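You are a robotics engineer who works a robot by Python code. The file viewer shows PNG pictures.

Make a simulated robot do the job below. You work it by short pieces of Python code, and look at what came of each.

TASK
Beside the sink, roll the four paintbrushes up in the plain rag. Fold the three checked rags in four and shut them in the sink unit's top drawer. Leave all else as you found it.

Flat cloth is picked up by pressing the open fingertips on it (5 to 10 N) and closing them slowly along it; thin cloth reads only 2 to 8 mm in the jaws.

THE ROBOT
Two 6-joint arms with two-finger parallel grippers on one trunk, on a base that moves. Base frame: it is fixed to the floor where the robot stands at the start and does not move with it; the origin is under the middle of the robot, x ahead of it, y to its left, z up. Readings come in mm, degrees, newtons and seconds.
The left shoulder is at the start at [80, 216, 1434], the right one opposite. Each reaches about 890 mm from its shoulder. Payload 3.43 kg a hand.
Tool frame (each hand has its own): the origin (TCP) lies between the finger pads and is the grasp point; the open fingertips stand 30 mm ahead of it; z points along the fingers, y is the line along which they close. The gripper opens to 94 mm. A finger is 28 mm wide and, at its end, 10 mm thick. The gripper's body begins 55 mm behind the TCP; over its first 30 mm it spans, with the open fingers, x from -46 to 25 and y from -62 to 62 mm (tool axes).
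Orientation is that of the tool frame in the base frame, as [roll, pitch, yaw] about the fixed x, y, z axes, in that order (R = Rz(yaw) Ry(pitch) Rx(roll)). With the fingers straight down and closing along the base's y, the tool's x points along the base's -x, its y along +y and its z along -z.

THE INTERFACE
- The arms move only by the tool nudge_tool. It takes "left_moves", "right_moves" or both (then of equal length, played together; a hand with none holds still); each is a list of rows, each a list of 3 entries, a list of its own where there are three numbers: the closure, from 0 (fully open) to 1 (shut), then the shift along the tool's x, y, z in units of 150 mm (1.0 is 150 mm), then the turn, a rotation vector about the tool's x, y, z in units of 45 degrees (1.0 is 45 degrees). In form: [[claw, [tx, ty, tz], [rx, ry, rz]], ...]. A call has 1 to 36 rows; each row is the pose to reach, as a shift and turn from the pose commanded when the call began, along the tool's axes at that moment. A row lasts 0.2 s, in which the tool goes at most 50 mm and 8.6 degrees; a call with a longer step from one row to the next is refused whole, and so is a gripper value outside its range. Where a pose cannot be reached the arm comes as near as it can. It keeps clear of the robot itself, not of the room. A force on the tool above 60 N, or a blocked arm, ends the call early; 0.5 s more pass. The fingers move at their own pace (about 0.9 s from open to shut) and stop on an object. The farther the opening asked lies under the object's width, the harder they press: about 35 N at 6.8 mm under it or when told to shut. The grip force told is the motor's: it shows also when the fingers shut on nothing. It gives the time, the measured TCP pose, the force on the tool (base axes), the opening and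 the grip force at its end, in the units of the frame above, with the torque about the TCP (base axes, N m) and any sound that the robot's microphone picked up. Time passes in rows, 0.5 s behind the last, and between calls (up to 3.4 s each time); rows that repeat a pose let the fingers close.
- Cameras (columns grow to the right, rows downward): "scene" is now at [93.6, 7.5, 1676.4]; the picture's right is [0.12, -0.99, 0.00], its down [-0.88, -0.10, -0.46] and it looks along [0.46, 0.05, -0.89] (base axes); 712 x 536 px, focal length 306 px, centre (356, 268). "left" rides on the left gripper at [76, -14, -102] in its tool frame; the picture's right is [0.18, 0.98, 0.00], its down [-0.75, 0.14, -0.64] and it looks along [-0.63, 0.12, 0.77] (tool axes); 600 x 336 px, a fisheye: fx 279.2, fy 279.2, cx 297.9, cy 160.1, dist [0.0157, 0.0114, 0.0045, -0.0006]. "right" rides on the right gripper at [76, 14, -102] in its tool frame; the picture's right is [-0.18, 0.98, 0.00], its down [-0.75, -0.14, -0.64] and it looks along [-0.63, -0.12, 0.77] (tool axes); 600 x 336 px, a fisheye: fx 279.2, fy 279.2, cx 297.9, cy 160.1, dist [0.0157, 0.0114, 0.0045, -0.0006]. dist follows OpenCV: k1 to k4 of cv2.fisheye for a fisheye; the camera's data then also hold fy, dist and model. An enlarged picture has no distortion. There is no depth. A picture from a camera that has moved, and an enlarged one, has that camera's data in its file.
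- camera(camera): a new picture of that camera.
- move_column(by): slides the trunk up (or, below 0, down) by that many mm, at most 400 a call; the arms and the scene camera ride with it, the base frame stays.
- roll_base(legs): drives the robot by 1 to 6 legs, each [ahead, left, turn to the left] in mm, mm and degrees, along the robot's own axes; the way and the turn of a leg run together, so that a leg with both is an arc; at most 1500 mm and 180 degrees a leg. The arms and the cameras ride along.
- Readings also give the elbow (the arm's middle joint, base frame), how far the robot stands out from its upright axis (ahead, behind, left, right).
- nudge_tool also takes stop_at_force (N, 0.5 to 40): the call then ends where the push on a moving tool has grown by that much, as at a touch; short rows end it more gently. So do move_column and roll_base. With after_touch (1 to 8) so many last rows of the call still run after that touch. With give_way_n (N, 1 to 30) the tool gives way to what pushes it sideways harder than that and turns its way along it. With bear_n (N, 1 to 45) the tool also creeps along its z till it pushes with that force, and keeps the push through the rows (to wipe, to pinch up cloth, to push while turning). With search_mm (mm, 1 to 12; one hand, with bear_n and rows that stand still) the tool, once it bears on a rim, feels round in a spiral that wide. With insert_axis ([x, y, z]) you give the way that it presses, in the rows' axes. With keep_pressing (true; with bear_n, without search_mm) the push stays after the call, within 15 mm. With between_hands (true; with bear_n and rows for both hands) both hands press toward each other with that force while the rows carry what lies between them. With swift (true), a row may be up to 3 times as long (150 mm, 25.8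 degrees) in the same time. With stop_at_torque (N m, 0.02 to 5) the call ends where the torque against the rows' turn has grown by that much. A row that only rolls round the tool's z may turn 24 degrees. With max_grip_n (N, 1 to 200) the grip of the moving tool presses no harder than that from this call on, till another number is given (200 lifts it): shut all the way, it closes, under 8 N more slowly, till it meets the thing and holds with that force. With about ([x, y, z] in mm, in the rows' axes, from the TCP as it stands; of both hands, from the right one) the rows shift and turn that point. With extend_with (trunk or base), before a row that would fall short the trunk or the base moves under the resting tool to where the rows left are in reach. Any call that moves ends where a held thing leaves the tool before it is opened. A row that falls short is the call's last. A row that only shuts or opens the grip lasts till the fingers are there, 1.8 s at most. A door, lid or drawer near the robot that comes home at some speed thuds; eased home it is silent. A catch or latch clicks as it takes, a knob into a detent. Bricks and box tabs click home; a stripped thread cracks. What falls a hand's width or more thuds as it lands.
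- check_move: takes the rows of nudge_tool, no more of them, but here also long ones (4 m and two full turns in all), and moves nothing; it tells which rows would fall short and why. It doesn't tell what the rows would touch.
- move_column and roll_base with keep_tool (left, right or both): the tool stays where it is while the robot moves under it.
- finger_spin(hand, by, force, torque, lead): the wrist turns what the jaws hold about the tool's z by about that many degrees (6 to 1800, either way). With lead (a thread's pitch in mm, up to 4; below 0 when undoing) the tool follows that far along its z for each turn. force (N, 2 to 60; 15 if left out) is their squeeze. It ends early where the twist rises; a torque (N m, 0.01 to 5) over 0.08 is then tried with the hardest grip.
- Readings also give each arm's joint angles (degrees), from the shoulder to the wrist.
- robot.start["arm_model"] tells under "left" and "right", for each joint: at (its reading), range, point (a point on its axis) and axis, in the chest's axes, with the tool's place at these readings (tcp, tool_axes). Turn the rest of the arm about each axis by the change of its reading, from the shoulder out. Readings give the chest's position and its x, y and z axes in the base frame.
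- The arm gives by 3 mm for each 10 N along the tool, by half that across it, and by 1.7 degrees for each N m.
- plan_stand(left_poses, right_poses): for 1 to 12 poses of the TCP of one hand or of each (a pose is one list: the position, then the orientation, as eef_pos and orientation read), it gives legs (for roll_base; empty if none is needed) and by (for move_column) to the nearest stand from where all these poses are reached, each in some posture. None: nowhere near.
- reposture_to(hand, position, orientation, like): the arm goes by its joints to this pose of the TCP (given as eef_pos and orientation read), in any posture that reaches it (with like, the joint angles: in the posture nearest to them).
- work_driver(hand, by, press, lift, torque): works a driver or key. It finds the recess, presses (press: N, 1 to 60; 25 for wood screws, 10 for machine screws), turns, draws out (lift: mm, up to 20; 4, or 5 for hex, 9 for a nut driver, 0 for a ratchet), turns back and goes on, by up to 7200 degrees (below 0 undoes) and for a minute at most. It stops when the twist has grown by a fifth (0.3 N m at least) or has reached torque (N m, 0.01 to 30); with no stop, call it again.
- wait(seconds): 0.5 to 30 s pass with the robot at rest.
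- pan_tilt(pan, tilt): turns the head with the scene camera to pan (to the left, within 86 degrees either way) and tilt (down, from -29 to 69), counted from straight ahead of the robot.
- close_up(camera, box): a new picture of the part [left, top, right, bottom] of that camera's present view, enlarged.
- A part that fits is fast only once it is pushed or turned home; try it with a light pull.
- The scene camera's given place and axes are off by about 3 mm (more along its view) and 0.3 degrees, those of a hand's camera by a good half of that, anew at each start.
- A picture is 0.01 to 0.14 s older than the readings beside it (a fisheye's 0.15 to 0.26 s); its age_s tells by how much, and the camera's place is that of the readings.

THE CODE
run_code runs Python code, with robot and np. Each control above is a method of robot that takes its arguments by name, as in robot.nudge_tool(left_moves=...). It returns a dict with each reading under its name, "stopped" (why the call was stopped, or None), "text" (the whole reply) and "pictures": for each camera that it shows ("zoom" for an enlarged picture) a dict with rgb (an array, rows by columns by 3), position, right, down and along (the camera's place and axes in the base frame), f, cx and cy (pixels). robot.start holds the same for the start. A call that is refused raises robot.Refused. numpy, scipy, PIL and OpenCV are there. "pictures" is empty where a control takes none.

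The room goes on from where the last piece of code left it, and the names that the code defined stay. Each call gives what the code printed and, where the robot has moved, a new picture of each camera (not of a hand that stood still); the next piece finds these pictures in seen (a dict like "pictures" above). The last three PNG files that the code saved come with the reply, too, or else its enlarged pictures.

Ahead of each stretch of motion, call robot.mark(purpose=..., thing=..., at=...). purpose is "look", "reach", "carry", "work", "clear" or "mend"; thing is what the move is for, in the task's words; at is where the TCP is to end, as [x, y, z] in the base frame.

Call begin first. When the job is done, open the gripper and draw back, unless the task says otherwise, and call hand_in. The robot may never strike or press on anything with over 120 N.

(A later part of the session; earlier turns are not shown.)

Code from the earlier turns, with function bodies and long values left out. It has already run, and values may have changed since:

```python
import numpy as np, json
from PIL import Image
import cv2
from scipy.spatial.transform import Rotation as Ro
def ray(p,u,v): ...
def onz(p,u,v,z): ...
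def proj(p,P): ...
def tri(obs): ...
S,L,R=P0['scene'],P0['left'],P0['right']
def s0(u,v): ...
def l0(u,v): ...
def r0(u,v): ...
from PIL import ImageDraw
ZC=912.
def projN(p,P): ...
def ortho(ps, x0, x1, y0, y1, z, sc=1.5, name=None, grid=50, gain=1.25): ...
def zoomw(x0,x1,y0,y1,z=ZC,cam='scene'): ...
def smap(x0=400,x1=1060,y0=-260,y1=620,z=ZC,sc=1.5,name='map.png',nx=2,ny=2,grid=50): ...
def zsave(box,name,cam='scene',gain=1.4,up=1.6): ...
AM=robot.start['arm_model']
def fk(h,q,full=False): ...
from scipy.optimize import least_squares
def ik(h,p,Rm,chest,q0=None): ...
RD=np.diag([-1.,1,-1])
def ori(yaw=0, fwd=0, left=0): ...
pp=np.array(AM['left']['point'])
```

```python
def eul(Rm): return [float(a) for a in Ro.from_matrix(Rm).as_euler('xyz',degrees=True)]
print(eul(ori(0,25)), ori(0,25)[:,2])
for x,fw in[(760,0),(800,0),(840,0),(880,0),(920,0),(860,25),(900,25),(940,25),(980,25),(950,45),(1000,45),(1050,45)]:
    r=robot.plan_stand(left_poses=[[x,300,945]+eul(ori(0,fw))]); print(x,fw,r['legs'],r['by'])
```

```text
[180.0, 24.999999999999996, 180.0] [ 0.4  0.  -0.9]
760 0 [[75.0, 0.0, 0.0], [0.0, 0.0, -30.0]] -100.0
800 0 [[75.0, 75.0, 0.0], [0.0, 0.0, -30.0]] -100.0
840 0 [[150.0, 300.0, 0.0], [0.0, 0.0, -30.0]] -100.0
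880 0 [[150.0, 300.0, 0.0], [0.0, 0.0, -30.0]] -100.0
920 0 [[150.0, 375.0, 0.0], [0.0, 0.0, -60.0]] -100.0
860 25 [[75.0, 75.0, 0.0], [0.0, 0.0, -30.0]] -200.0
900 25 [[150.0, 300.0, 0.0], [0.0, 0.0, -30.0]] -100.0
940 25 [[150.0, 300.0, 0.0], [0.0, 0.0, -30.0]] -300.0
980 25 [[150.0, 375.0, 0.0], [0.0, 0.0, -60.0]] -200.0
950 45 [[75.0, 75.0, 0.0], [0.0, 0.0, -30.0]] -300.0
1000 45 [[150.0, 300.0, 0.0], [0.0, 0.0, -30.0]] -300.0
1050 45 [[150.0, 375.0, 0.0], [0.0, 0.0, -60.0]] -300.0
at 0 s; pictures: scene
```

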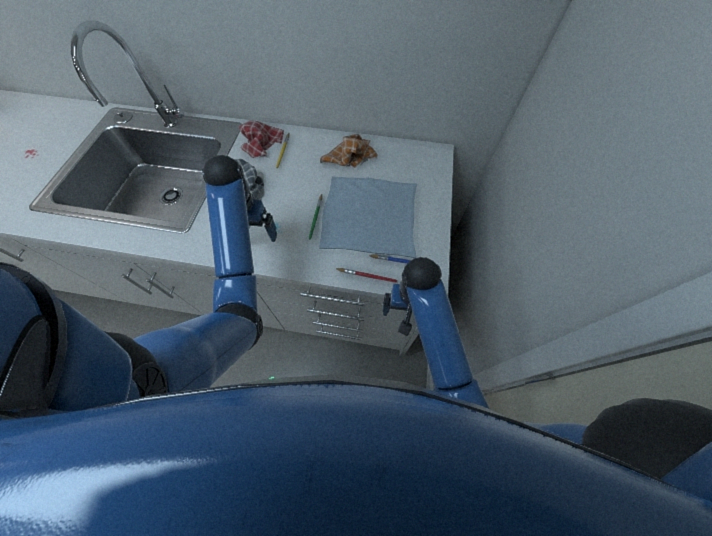

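```python
from scipy.spatial.transform import Slerp
ST=dict(robot.start)
def upd(r):
    for k,v in r.items():
        if k not in('pictures','text'): ST[k]=v
    return r
def pose(h): return np.array(ST[h+'_eef_pos'],float),Ro.from_euler('xyz',ST[h+'_orientation'],degrees=True).as_matrix()
WID={'left':94.,'right':94.}
def claw(w): return float(np.clip(1-w/94.,0,1))
def dense(h,wps,blend=40,start=None):
    p0,R0=pose(h) if start is None else start
    P=[p0];RR=[R0];W=[WID[h]]
    for w in wps:
        P.append(np.array(w[0],float)); RR.append(RR[-1] if len(w)<2 or w[1] is None else w[1]); W.append(W[-1] if len(w)<3 or w[2] is None else w[2])
    P=np.array(P); n=len(P)-1
    sl=Slerp(np.arange(n+1),Ro.from_matrix(np.array(RR)))
    Ls=np.linalg.norm(np.diff(P,axis=0),axis=1)+1e-6
    def lin(t): return np.array([np.interp(t,np.arange(n+1),P[:,k]) for k in range(3)])
    T=np.linspace(0,n,n*80+1); out=[]
    for t in T:
        i=int(round(t)); p=lin(t)
        if 0<i<n and blend>0:
            b=min(blend,Ls[i-1]/2,Ls[i]/2); ta=i-b/Ls[i-1]; tb=i+b/Ls[i]
            if ta<t<tb:
                u=.5*(t-ta)/(i-ta) if t<=i else .5+.5*(t-i)/(tb-i)
                p=(1-u)**2*lin(ta)+2*u*(1-u)*P[i]+u*u*lin(tb)
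        out.append(p)
    return np.array(out),sl(T),np.interp(T,np.arange(n+1),W)
def effort(d,v,av):
    P,RR,W=d
    e=np.maximum(np.linalg.norm(np.diff(P,axis=0),axis=1)/v,np.degrees((RR[1:]*RR[:-1].inv()).magnitude())/av)
    e=np.maximum(e,np.abs(np.diff(W))/25)+1e-9
    return np.r_[0,np.cumsum(e)]
def ease(n,ramp=2):
    t=np.arange(n)+.5; v=np.minimum(1,np.minimum(t,n-t)/ramp+.1); return np.cumsum(v)/v.sum(), v.sum()
def torows(h,Ps,Rs,Ws,start=None):
    p0,R0=pose(h) if start is None else start
    return [[claw(w),[float(a) for a in R0.T@(p-p0)/150],[float(a) for a in np.degrees(Ro.from_matrix(R0.T@Rm).as_rotvec())/45]] for p,Rm,w in zip(Ps,Rs,Ws)]
def plan(left=None,right=None,v=42,av=7.8,blend=40,hold=0,ramp=2,nmin=1):
    D={h:dense(h,w,blend) for h,w in(('left',left),('right',right)) if w}
    E={h:effort(d,v,av) for h,d in D.items()}
    tot=max(e[-1] for e in E.values()); n=nmin
    while ease(n,ramp)[1]<tot: n+=1
    f=ease(n,ramp)[0]; out={}
    for h,(P,RR,W) in D.items():
        e=E[h]; s=np.clip(f*e[-1],0,e[-1])
        Ps=np.stack([np.interp(s,e,P[:,k]) for k in range(3)],1); Rs=Slerp(e,RR)(s).as_matrix(); Ws=np.interp(s,e,W)
        out[h]=(list(Ps)+[Ps[-1]]*hold,list(Rs)+[Rs[-1]]*hold,list(Ws)+[Ws[-1]]*hold)
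    return out
def show(r,hs=('left','right')):
    for h in hs:
        p,Rm=pose(h)
        print(f" {h}: p={p} z_axis={np.round(Rm[:,2]*100)} y_axis={np.round(Rm[:,1]*100)} F={ST[h+'_force']} w={ST[h+'_grip_width']} g={ST[h+'_grasp_force']} q={np.round(ST[h+'_joint angles'])}")
    if r.get('stopped'): print(' STOPPED:',r['stopped'])
    for l in r['text'].split('\n'):
        if not any(l.startswith(k) for k in('time','left_','right_','trunk','robot x','stands','chest','head')): print('  >',l)
def chk(pl):
    r=robot.check_move(**{h+'_moves':torows(h,*d) for h,d in pl.items()}); return r
def run(pl,quiet=False,**kw):
    n=len(next(iter(pl.values()))[0]); assert n<=36,n
    r=upd(robot.nudge_tool(**{h+'_moves':torows(h,*d) for h,d in pl.items()},**kw))
    for h,d in pl.items(): WID[h]=float(d[2][-1])
    if not quiet: show(r,tuple(pl))
    return r
def mark(p,t,at): robot.mark(purpose=p,thing=t,at=[float(a) for a in at])
# pre-drive poses (will be shifted by the drive of +150,+100)
pl=plan(left=[([500,300,1040],ori(0,12),60),([490,105,1030],ori(0,12),40)],right=[([370,-90,975],ori(-20,5),70),([335,-80,1000],ori(-90,12),45)])
print(len(pl['left'][0])); r=chk(pl); print(r['text']); print({k:v for k,v in r.items() if k not in('text','pictures')})
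```

```text
14
every row is in reach
{'stopped': None, 'every row is in reach': ''}
at 0 s; pictures: scene
```

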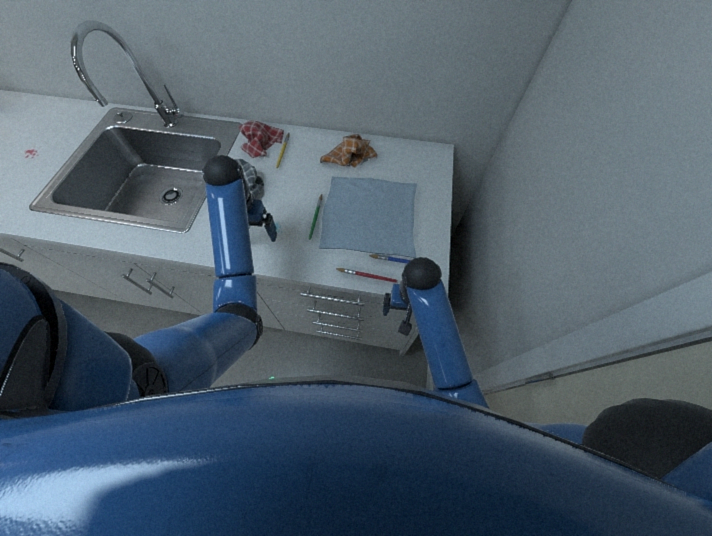

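```python
pl=plan(left=[([505,290,1030],ori(0,8),70),([490,105,1020],ori(0,8),30)],right=[([368,-90,975],ori(20,4),75),([325,-85,995],ori(84,8),40)])
print(chk(pl)['text'])
mark('reach','paintbrushes',[640,205,1020])
run(pl)
r=upd(robot.roll_base(legs=[[150,100,0]])); show(r); print(ST['robot x, y, heading'],ST['stands out'],ST['chest position'])
```

```text
every row is in reach
 left: p=[ 490.1  104.6 1019.5] z_axis=[ 14.   1. -99.] y_axis=[ -0. 100.   1.] F=[-1.3, -1.5, -0.1] w=31.2 g=0.0 q=[ -16.   12.    0.  110.   -3. -114.   15.]
 right: p=[324.8 -85.2 994.8] z_axis=[ 14.   0. -99.] y_axis=[-98.  10. -14.] F=[-0.1, -0.6, -1.6] w=41.0 g=0.1 q=[ -31.  -12.    0.  132.   -4. -113.  -55.]
  > left joints allow a turn about the tool's z of: [180.0, -150.0]
  > right joints allow a turn about the tool's z of: [220.0, -110.0]
 left: p=[ 640.6  204.3 1019.6] z_axis=[ 14.   0. -99.] y_axis=[ -0. 100.   0.] F=[-0.8, -1.2, -1.3] w=31.2 g=0.0 q=[ -16.   12.    0.  110.   -3. -114.   15.]
 right: p=[475.4  14.3 994.5] z_axis=[ 14.   0. -99.] y_axis=[-99.  10. -14.] F=[-0.8, -0.1, -0.3] w=41.0 g=0.2 q=[ -31.  -12.    0.  132.   -4. -113.  -55.]
[148.9, 98.3, 0.2] [530.0, 400.0, 380.0, 380.0] [151.0, 99.6, 1433.6]
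at 6 s; pictures: scene, right, left
```

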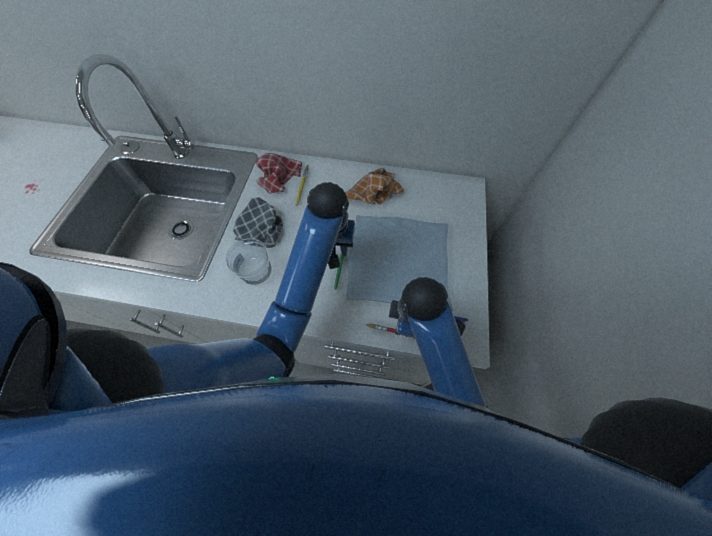

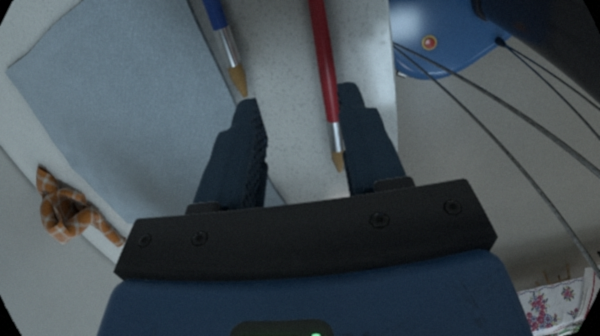

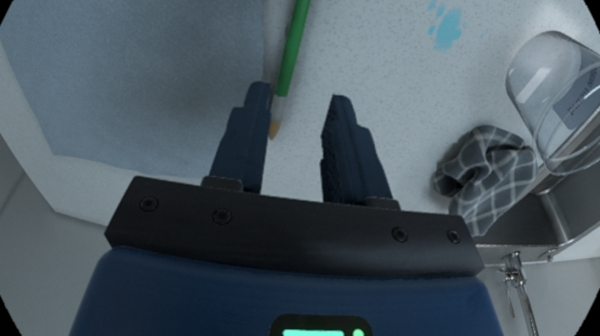

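```python
P1={c:robot.camera(camera=c)['pictures'][c] for c in('scene','left','right')}
ortho(P1['left'],540,800,100,360,917,3,'mL.png',grid=20)
ortho(P1['right'],400,620,-160,160,917,3,'mR.png',grid=20)
ps1=smap(500,1080,150,650,ZC,1.8,'map.png')
```

```text
at 6 s; pictures: mL.png, mR.png, map.png
```

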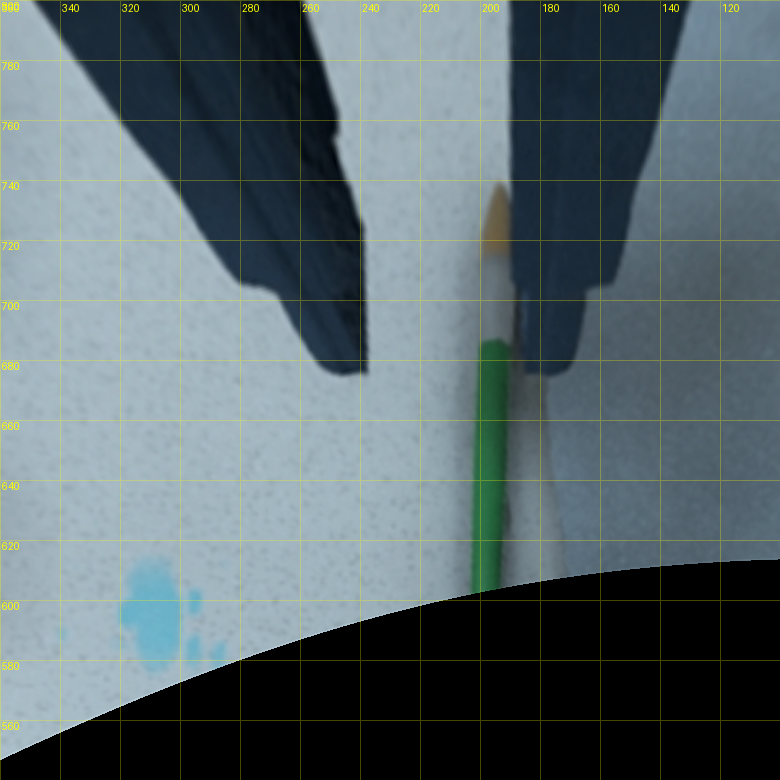

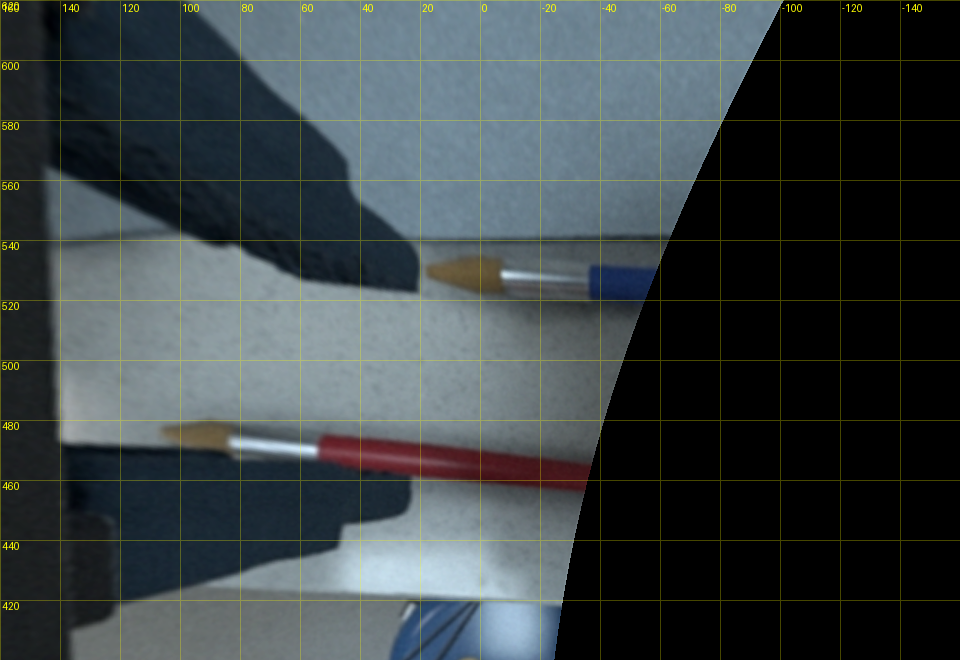

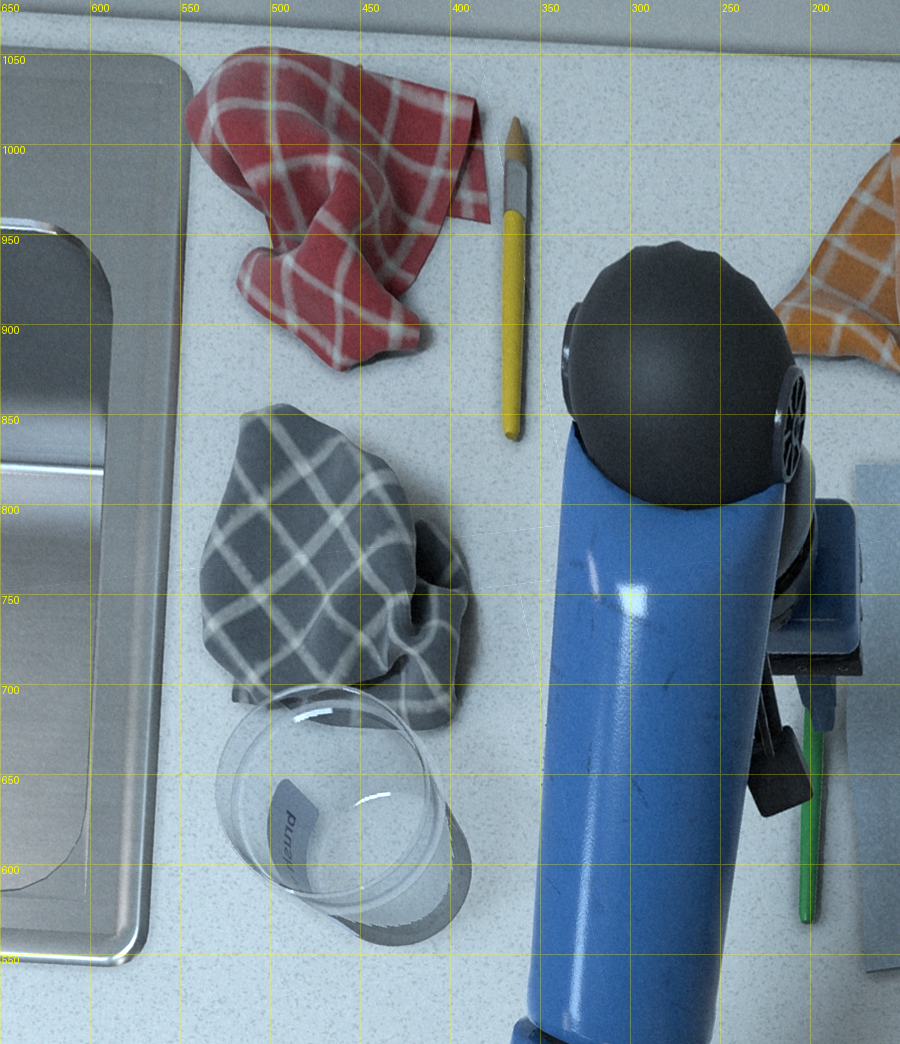

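```python
mark('reach','paintbrushes',[651,197,944])
run(plan(left=[([651,197,975],ori(-2),24),([651,197,951],ori(-2),24)],right=[([467,19,970],ori(84),30),([467,19,950],ori(84),30)]))
def touch(h,dz=14,F=5,up=0,step=2,dirv=(0,0,-1),quiet=False):
    p,Rm=pose(h); d=np.array(dirv,float); n=int(np.ceil(dz/step))
    Ps=[p+d*step*(i+1) for i in range(n)]
    kw={}
    if up: Ps.append(Ps[-1]-d*up); kw['after_touch']=1
    return run({h:(Ps,[Rm]*len(Ps),[WID[h]]*len(Ps))},stop_at_force=F,quiet=quiet,**kw)
r=touch('right',14,5)
```

```text
left: p=[650.3 196.7 951.5] z_axis=[   0.   -0. -100.] y_axis=[  3. 100.   0.] F=[0.2, -0.2, 0.2] w=24.2 g=0.0 q=[ -16.   14.    0.   94.    0. -108.   14.]
 right: p=[465.9  18.4 950. ] z_axis=[  -0.    0. -100.] y_axis=[-99.  10.   0.] F=[-0.3, 0.8, -0.8] w=30.0 g=0.2 q=[ -30.  -12.    0.  123.    0. -112.  -54.]
  > left joints allow a turn about the tool's z of: [180.0, -150.0]
  > right joints allow a turn about the tool's z of: [220.0, -110.0]
 right: p=[466.2  18.1 939.9] z_axis=[  -0.    0. -100.] y_axis=[-99.  10.   0.] F=[-1.4, 0.9, 0.5] w=30.0 g=0.1 q=[ -30.  -12.    0.  122.    0. -110.  -54.]
 STOPPED: stopped in row 7 (right hand): the force on the tool changed by as much as was asked; the commanded pose now lies on the row's line, as far along as the tool got
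  > right joints allow a turn about the tool's z of: [220.0, -110.0]
  > stopped in row 7 (right hand): the force on the tool changed by as much as was asked; the commanded pose now lies on the row's line, as far along as the tool got
at 9 s; pictures: scene, right, left
```

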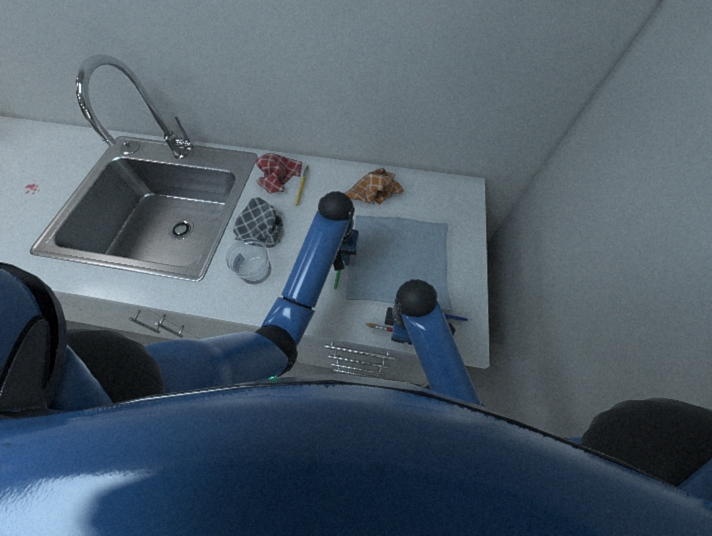

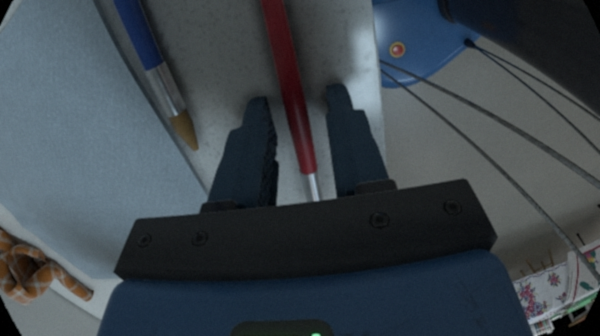

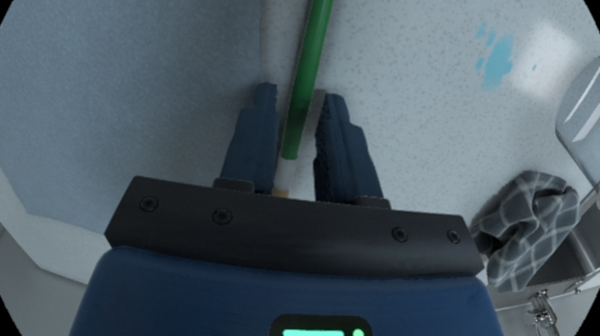

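```python
ZC=910.
def still(h,p=None,Rm=None,ws=()):
    p0,R0=pose(h); p=p0 if p is None else np.array(p,float); Rm=R0 if Rm is None else Rm
    return ([p]*len(ws),[Rm]*len(ws),list(ws))
pl={'left':still('left',[650.5,197,941.8],ori(-2),[24,24,0,0,0]),'right':still('right',[466.2,18.1,941],None,[30,30,0,0,0])}
r=run(pl,max_grip_n=20)
```

```text
left: p=[650.6 196.5 943.1] z_axis=[   1.    0. -100.] y_axis=[  3. 100.   0.] F=[-1.1, -1.9, 3.7] w=10.8 g=17.9 q=[ -16.   14.    0.   93.   -0. -107.   14.]
 right: p=[466.4  18.4 941.5] z_axis=[   0.    0. -100.] y_axis=[-99.  10.   0.] F=[0.2, 1.5, -0.1] w=10.8 g=18.0 q=[ -30.  -12.    0.  122.    0. -110.  -54.]
  > left joints allow a turn about the tool's z of: [180.0, -150.0]
  > right joints allow a turn about the tool's z of: [220.0, -110.0]
at 11 s; pictures: scene, right, left
```

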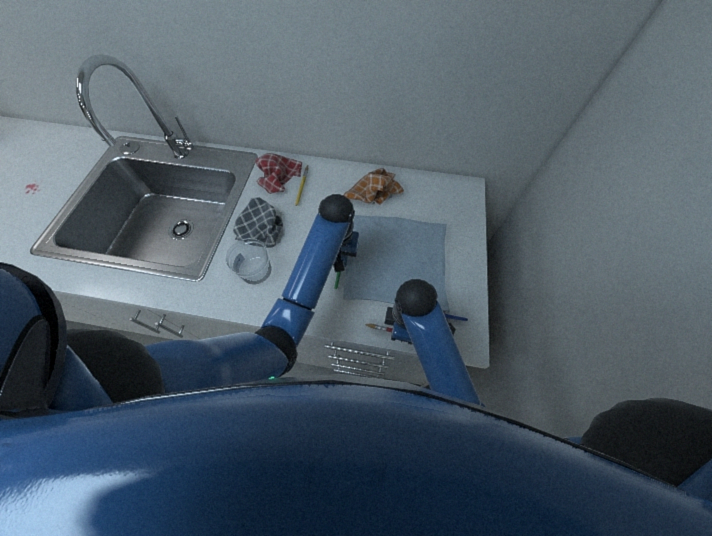

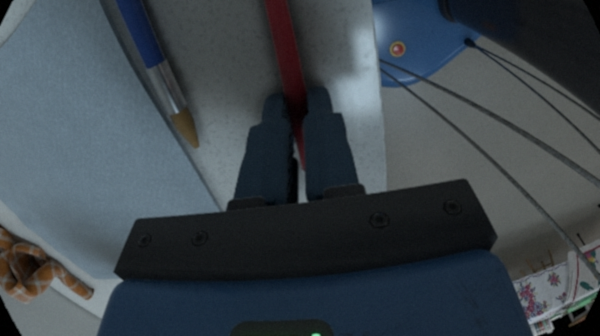

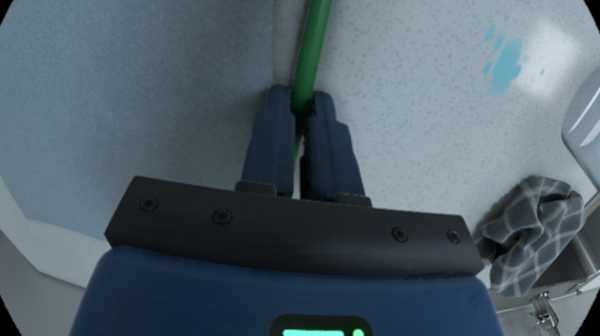

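```python
ps=smap(480,880,-220,280,ZC+2,2.2,'map.png')
pL=robot.camera(camera='left')['pictures']['left']
ortho(pL,580,860,-120,260,913,2.5,'mL.png',grid=20);
```

```text
at 11 s; pictures: map.png, mL.png
```

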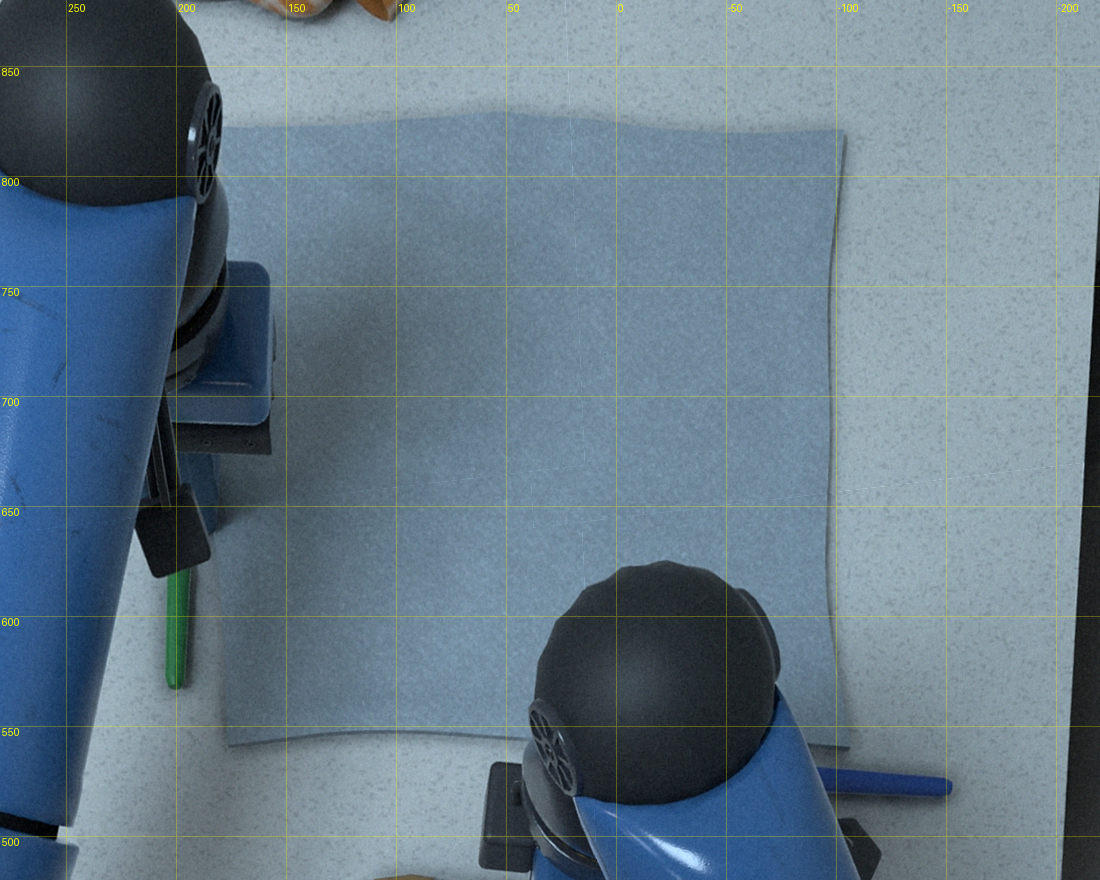

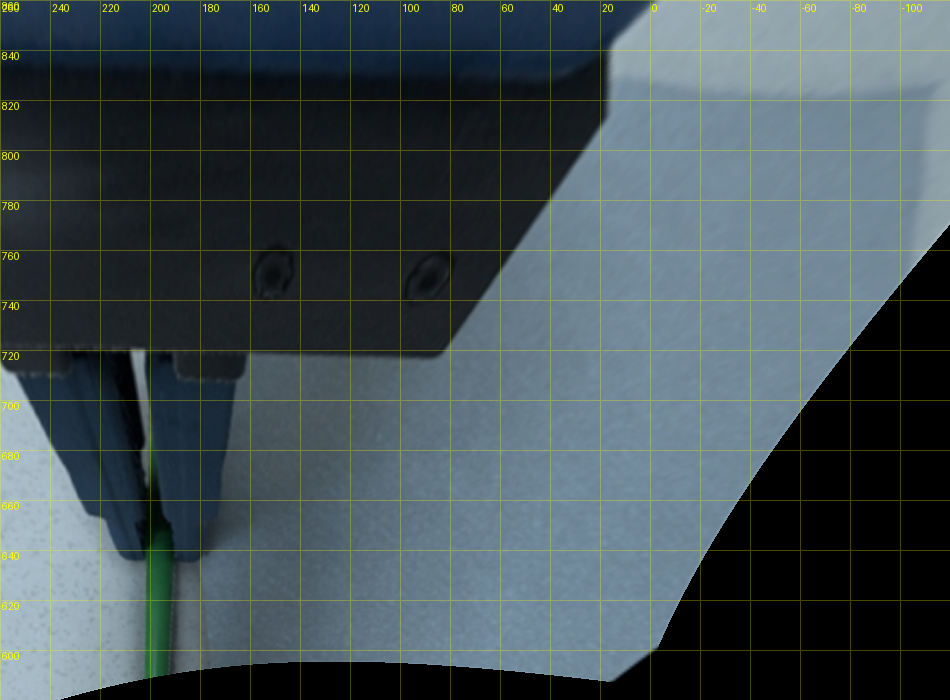

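```python
mark('carry','green paintbrush',[681,103,947])
pl=plan(left=[([652,197,975],None,0),([681,103,975],ori(-0.5),0),([681,103,947],None,0)],v=35,hold=1)
run(pl)
mark('clear','green paintbrush',[681,103,947])
run({'left':still('left',[681,103,947],ori(-.5),[18,18])})
for fw in(12,16,20):
    print(fw,ik('left',np.array([877,364,944.]),ori(0,fw),np.array(ST['chest position']),[0,50,0,30,0,-70,0]))
pl=plan(left=[([683,103,1000],None,19),([840,330,1010],ori(0,16),30),([868,364,975],ori(-.5,17),32)],
        right=[([467,19,985],None,0),([560,40,995],ori(45),0),([681,77.5,985],ori(-.5),0),([681,77.5,960],None,0)])
print(len(pl['left'][0]),chk(pl)['text'])
```

```text
left: p=[681.  103.2 946.8] z_axis=[  -1.   -0. -100.] y_axis=[  1. 100.  -0.] F=[-0.5, -1.0, 1.3] w=10.8 g=17.3 q=[ -25.   24.    0.   79.    0. -103.   25.]
  > left joints allow a turn about the tool's z of: [190.0, -140.0]
 left: p=[681.  103.5 945.6] z_axis=[  -0.   -0. -100.] y_axis=[  1. 100.  -0.] F=[0.0, 0.2, 0.8] w=17.8 g=0.0 q=[ -25.   24.    0.   79.    0. -103.   24.]
  > left joints allow a turn about the tool's z of: [190.0, -140.0]
12 (array([  4.7,  48.6,   0. ,  33.9,   1. , -70.6,  -4.9]), 9.275279240502925e-13)
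16 (array([  4.8,  44. ,   0. ,  42.2,   1.4, -70.3,  -5.1]), 2.874451035584964e-13)
20 (array([  4.9,  40.3,   0. ,  48.3,   1.8, -68.7,  -5.3]), 3.1359571822350797e-13)
14 right hand would fall short: row 2, 3, 4, 5, 6, 7, 8, 9 (row 2: joint 5 at its end (1 is at the shoulder); short by 14.0 mm and 1.0 degrees; no clear posture reaches the last pose from here; it does with the base 71.0 mm ahead and 71.0 to the left; it does with the tool turned by [30.0, 0.0, 0.0] degrees about the base axes; with extend_with the robot looks for a place from which the rows are in reach)
at 13 s; pictures: scene, left
```

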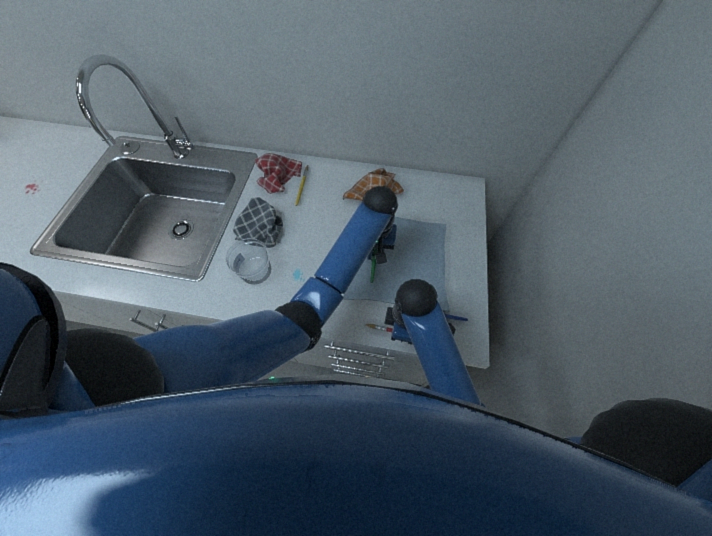

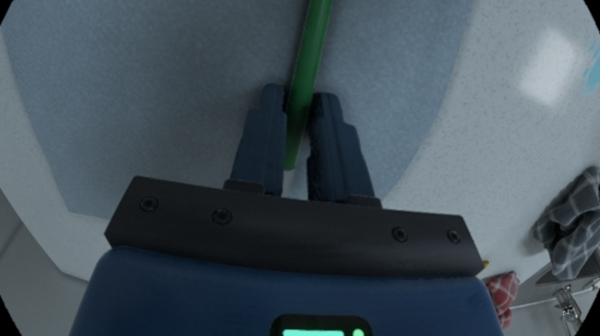

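```python
pl=plan(left=[([683,103,1000],None,19),([840,330,1010],ori(0,10),30),([873,364,975],ori(-.5,12),32)],
        right=[([467,19,975],ori(84,5),0),([545,25,990],ori(50,6),0),([681,77.5,980],ori(-.5,1),0),([681,77.5,958],ori(-.5),0)])
t=chk(pl)['text']; print(len(pl['left'][0]),t)
for i in range(len(pl['left'][0])): print(pl['left'][0][i],pl['right'][0][i])
if 'every row' in t:
    mark('carry','red paintbrush',[681,77.5,945]); run(pl)
```

```text
14 every row is in reach
[681.4 103.4 956.2] [466.7  18.7 955.8]
[682.9 103.9 982. ] [475.8  19.7 975.5]
[ 695.6  121.3 1000.5] [492.1  20.9 979.8]
[ 712.9  146.3 1001.9] [509.5  22.3 983.2]
[ 730.3  171.3 1003. ] [526.8  24.4 985.8]
[ 747.6  196.3 1004.1] [543.9  27.7 987.4]
[ 764.9  221.4 1005.2] [564.5  33.2 988. ]
[ 782.2  246.4 1006.3] [585.   40.5 987.1]
[ 799.5  271.4 1007.4] [605.4  48.3 985.6]
[ 816.8  296.4 1008.5] [625.8  56.2 984.1]
[ 834.4  321.2 1007.6] [646.2  64.1 982.6]
[852.5 342.8 996.5] [666.5  71.9 981.1]
[867.  357.8 981.3] [680.7  77.4 972.3]
[873. 364. 975.] [681.   77.5 958. ]
 left: p=[872.9 363.5 977.2] z_axis=[ 21.   1. -98.] y_axis=[  1. 100.   1.] F=[0.5, -0.8, 0.7] w=31.8 g=0.0 q=[  5.  45.   0.  47.   1. -80.  -5.]
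 right: p=[680.6  77.6 957.6] z_axis=[   0.   -0. -100.] y_axis=[  1. 100.  -0.] F=[0.2, 1.1, -0.5] w=10.8 g=18.0 q=[ -23.   23.    0.   82.   -0. -105.   24.]
  > left joints allow a turn about the tool's z of: [160.0, -170.0]
  > right joints allow a turn about the tool's z of: [140.0, -190.0]
at 19 s; pictures: scene, right, left
```

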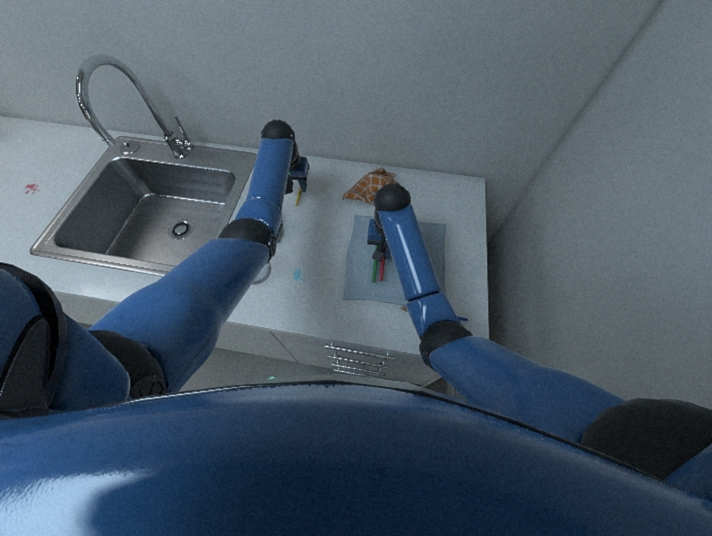

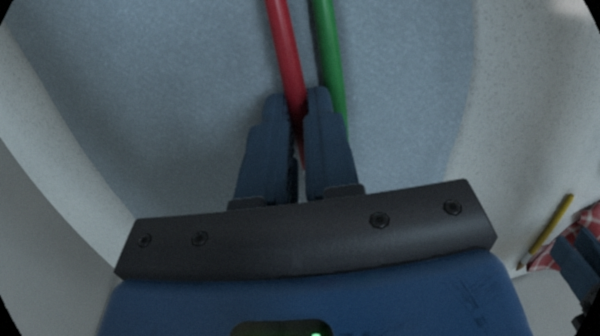

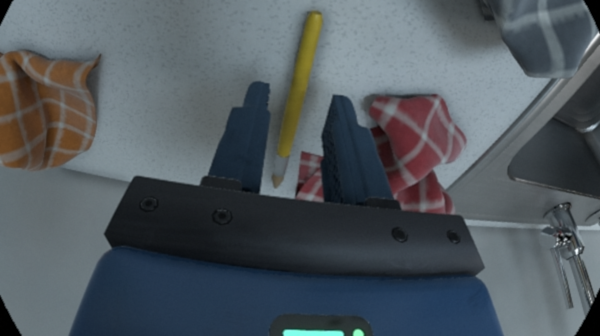

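```python
def cam(c): return robot.camera(camera=c)['pictures'][c]
pL=cam('left');pR=cam('right'); PY=pL
ortho(pL,800,1060,260,520,916,3,'mL.png',grid=20)
ortho(pR,620,800,0,200,919.5,4,'mR.png',grid=20)
z=zoomw(540,700,20,200); ortho(z,540,700,20,200,919.5,4,'map.png',grid=20);
```

```text
at 19 s; pictures: mL.png, mR.png, map.png
```

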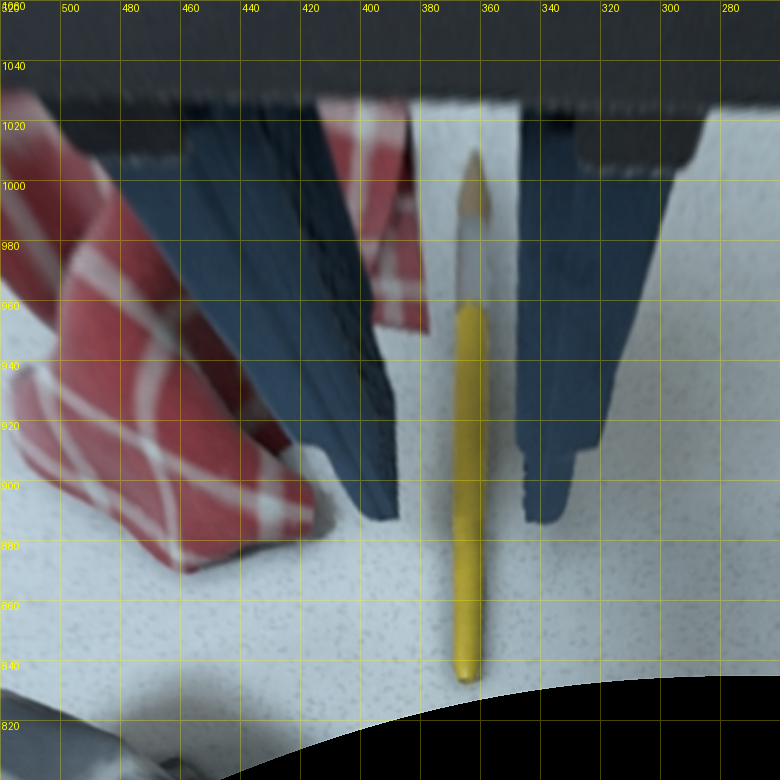

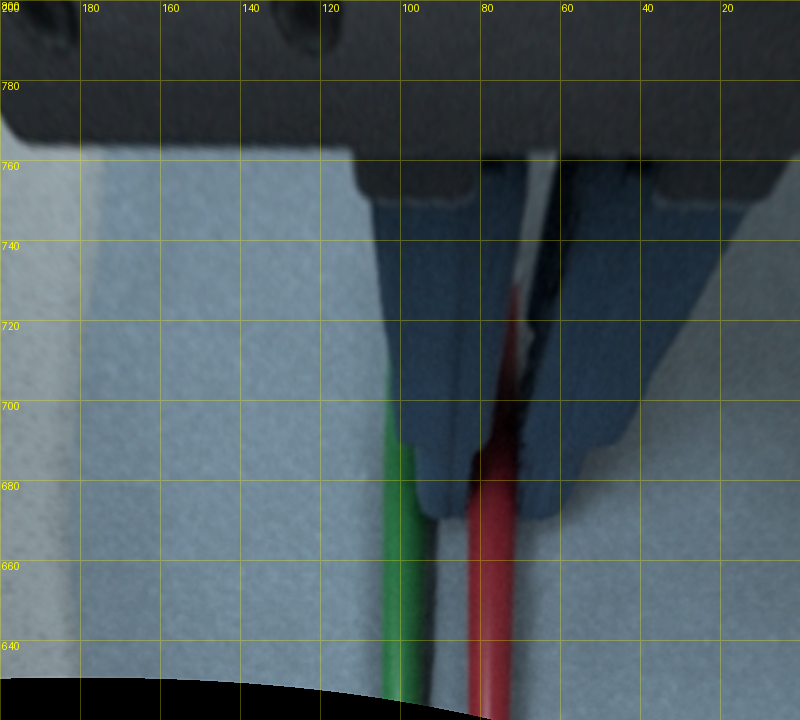

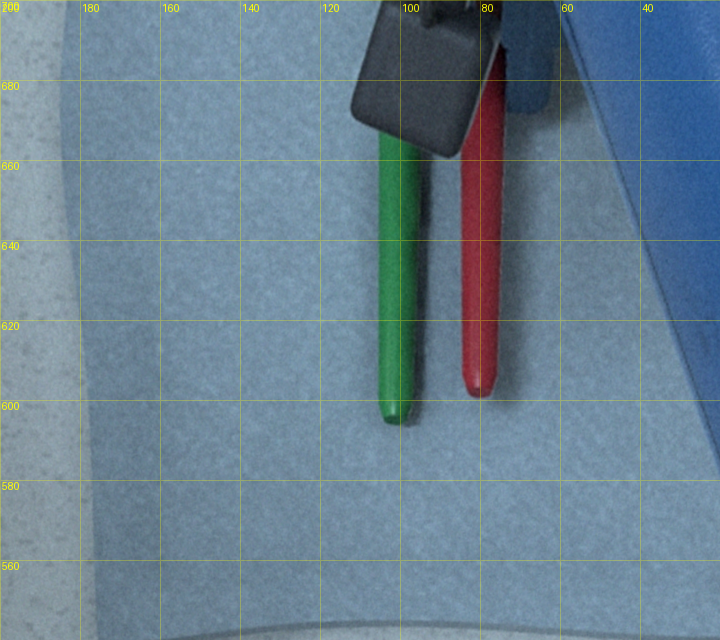

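```python
mark('carry','red paintbrush',[680,75,945])
run(plan(left=[([879,363.5,942.5],ori(-.7,12),28)],right=[([680,75,956],None,0),([680,75,945.3],None,0)],v=18,hold=1))
mark('reach','yellow paintbrush',[879,363.5,942.5])
r=run({'left':still('left',ws=[0,0,0]),'right':still('right',ws=[17.5]*3)})
```

```text
left: p=[878.8 363.5 942.4] z_axis=[ 21.  -0. -98.] y_axis=[  1. 100.   0.] F=[-0.3, -2.5, 0.0] w=28.8 g=0.1 q=[  5.  49.   0.  33.   1. -70.  -6.]
 right: p=[680.5  75.5 945.5] z_axis=[   0.   -0. -100.] y_axis=[  1. 100.  -0.] F=[-2.1, 1.5, -0.2] w=10.8 g=17.6 q=[ -23.   22.    0.   81.   -0. -103.   24.]
  > left joints allow a turn about the tool's z of: [160.0, -170.0]
  > right joints allow a turn about the tool's z of: [140.0, -190.0]
 left: p=[879.4 363.4 942.2] z_axis=[ 21.  -0. -98.] y_axis=[  1. 100.   0.] F=[0.3, -1.8, 1.8] w=9.8 g=19.3 q=[  5.  50.   0.  32.   1. -69.  -6.]
 right: p=[680.5  75.4 945.3] z_axis=[   0.   -0. -100.] y_axis=[  1. 100.  -0.] F=[-1.8, 1.6, -0.7] w=17.8 g=0.0 q=[ -23.   22.    0.   81.   -0. -103.   24.]
  > left joints allow a turn about the tool's z of: [160.0, -170.0]
  > right joints allow a turn about the tool's z of: [140.0, -190.0]
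at 26 s; pictures: scene, right, left
```

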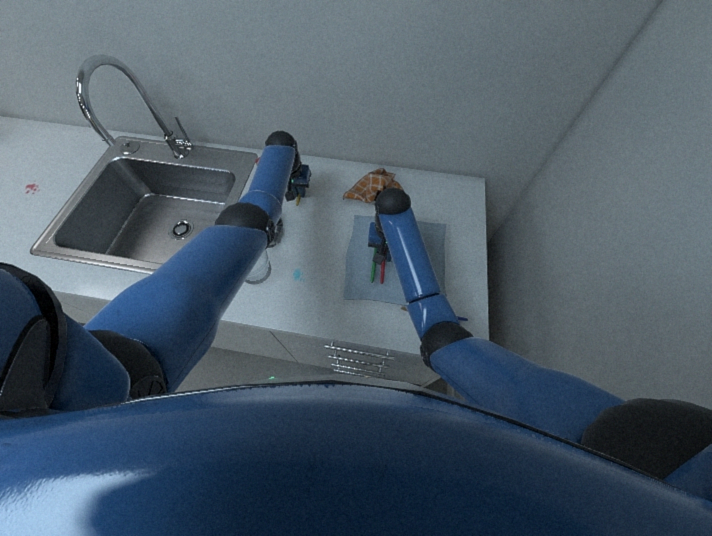

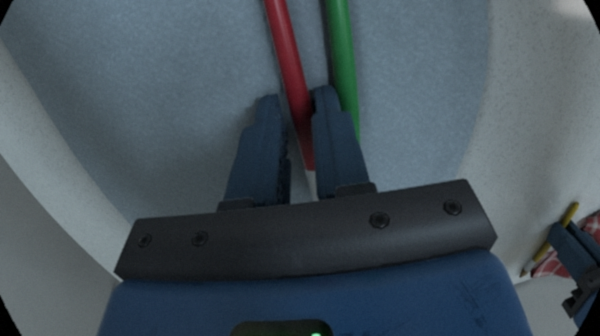

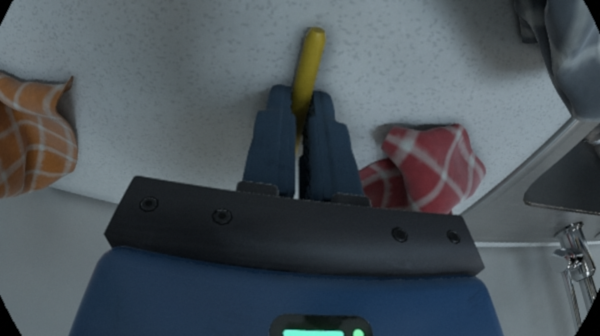

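```python
pl=plan(left=[([874,363.5,995],None,0),([760,240,1000],None,0),([639,88,992],ori(-.5,12),0),([639,88,972],None,0)],
        right=[([680,75.4,985],ori(-.5,2),18),([600,-50,995],ori(45,6),24),([521.5,-128,980],ori(87,4),26),([521.5,-128,957],ori(87),26)],blend=25)
t=chk(pl)['text']; print(len(pl['left'][0]),t)
if 'every row' in t:
    mark('carry','yellow paintbrush',[639,88,958]); run(pl)
    pL=cam('left');pR=cam('right')
    ortho(pL,580,800,0,200,919.5,4,'mL.png',grid=20)
    ortho(pR,460,600,-200,40,915.5,4,'mR.png',grid=20)
    z=zoomw(540,840,0,200); ortho(z,540,840,0,200,919.5,3,'map.png',grid=20);
```

```text
15 every row is in reach
 left: p=[639.9  86.8 972.9] z_axis=[ 21.   0. -98.] y_axis=[  0. 100.   0.] F=[-0.2, -1.2, -0.2] w=9.8 g=19.4 q=[ -32.   14.    0.   98.   -6. -101.   30.]
 right: p=[ 521.6 -129.   956.7] z_axis=[   0.    0. -100.] y_axis=[-100.    5.   -0.] F=[-0.8, 0.8, -0.1] w=26.7 g=0.0 q=[   2.   -8.    0.  121.    0. -113.  -90.]
  > left joints allow a turn about the tool's z of: [200.0, -140.0]
  > right joints allow a turn about the tool's z of: [260.0, -80.0]
at 30 s; pictures: scene, right, left, mL.png, mR.png, map.png
```

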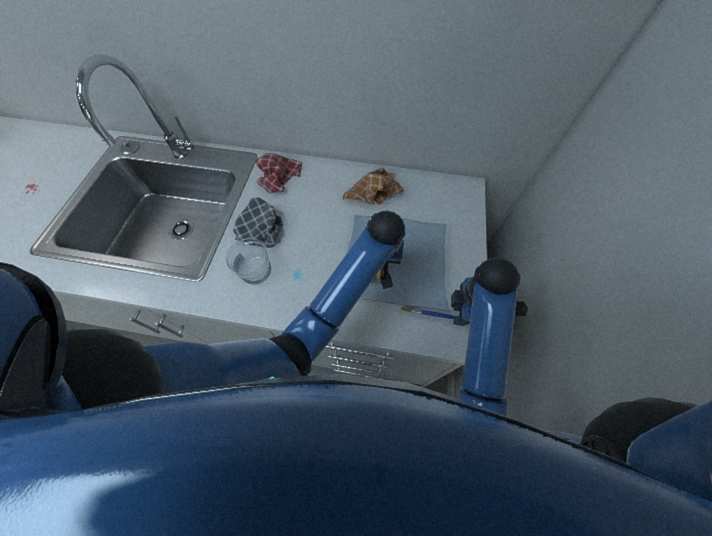

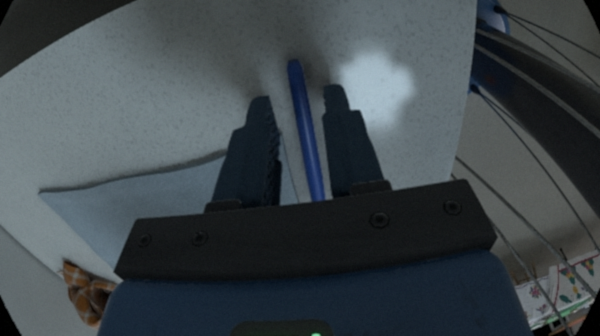

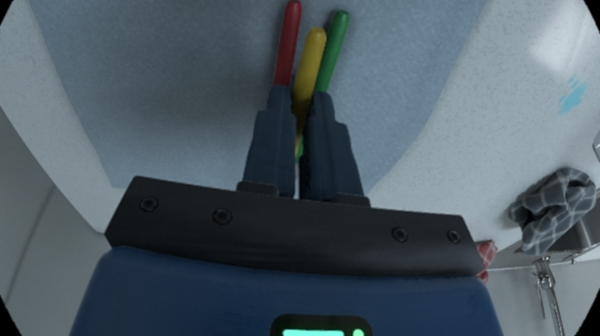

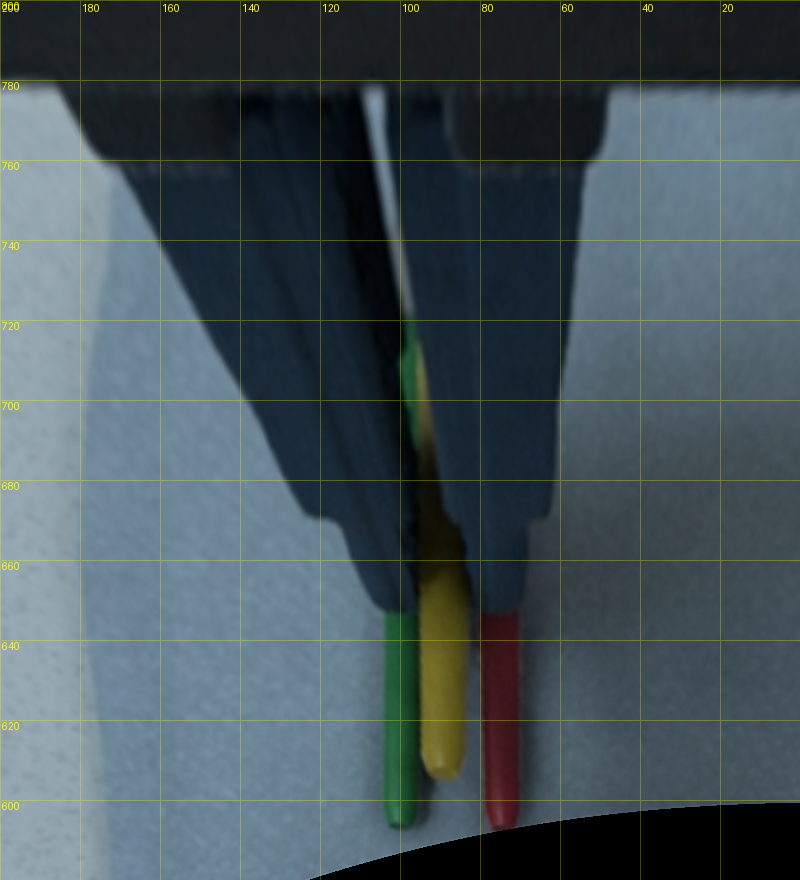

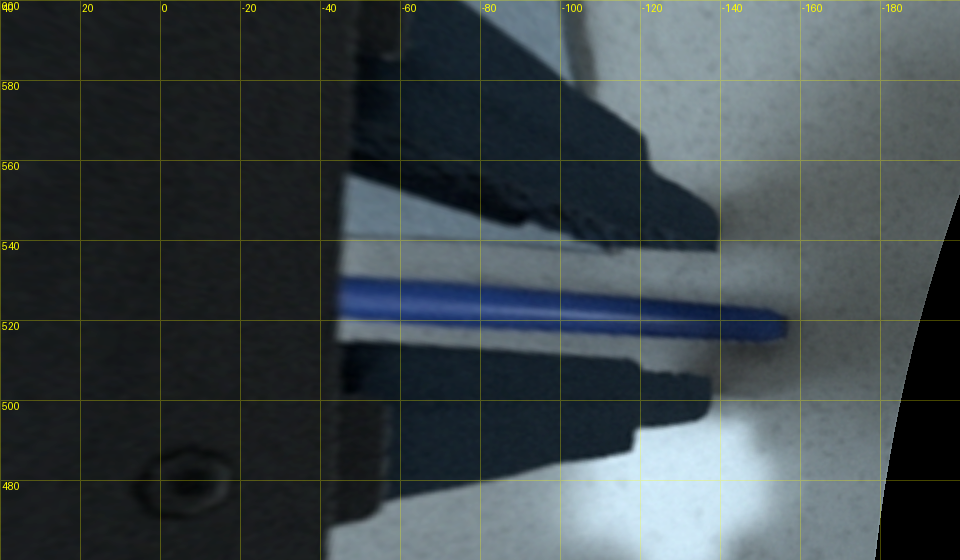

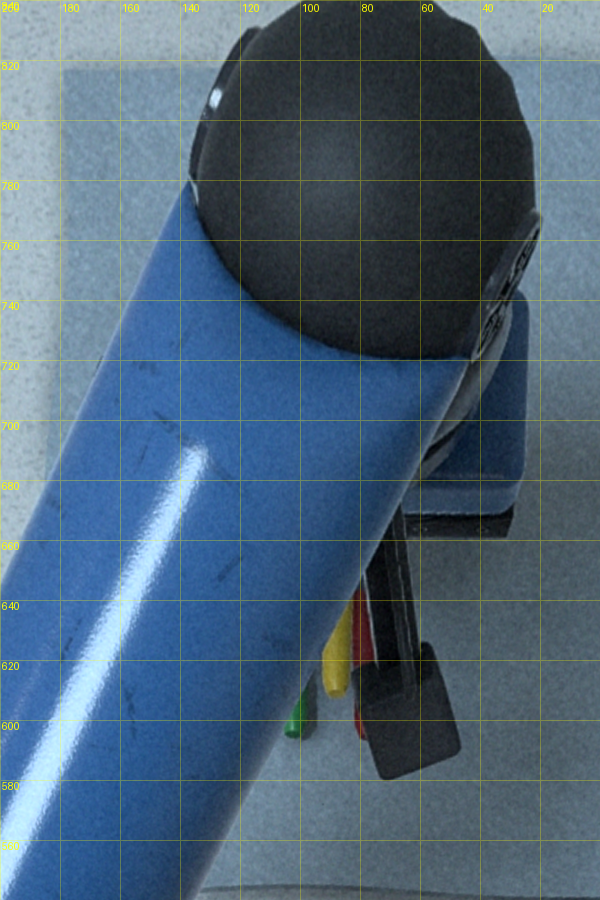

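```python
mark('carry','yellow paintbrush',[639,87.3,957])
run(plan(left=[([639,87.3,957],ori(-.7,12),0)],right=[([520.7,-128.5,941.3],ori(86.7),24)],v=12,hold=1))
mark('reach','blue paintbrush',[520.7,-128.5,941.3])
r=run({'left':still('left',ws=[17]*3),'right':still('right',ws=[0]*3)})
```

```text
left: p=[639.5  87.  956.7] z_axis=[ 21.   0. -98.] y_axis=[  0. 100.   0.] F=[0.6, -1.2, 0.7] w=9.8 g=19.3 q=[-32.  13.   0.  96.  -6. -99.  30.]
 right: p=[ 521.1 -128.5  941.2] z_axis=[   0.    0. -100.] y_axis=[-100.    6.   -0.] F=[-0.5, 0.2, 0.5] w=23.8 g=0.1 q=[   2.   -9.    0.  119.    0. -110.  -89.]
  > left joints allow a turn about the tool's z of: [200.0, -140.0]
  > right joints allow a turn about the tool's z of: [260.0, -80.0]
 left: p=[639.6  86.9 956.4] z_axis=[ 21.  -0. -98.] y_axis=[  1. 100.   0.] F=[-0.7, -0.3, 0.2] w=16.8 g=0.0 q=[-32.  13.   0.  96.  -6. -99.  29.]
 right: p=[ 521.  -127.9  941.8] z_axis=[   0.   -0. -100.] y_axis=[-100.    6.   -0.] F=[0.6, 0.8, -0.8] w=9.0 g=17.4 q=[   2.   -9.    0.  119.   -0. -110.  -88.]
  > left joints allow a turn about the tool's z of: [200.0, -140.0]
  > right joints allow a turn about the tool's z of: [260.0, -80.0]
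at 33 s; pictures: scene, right, left
```

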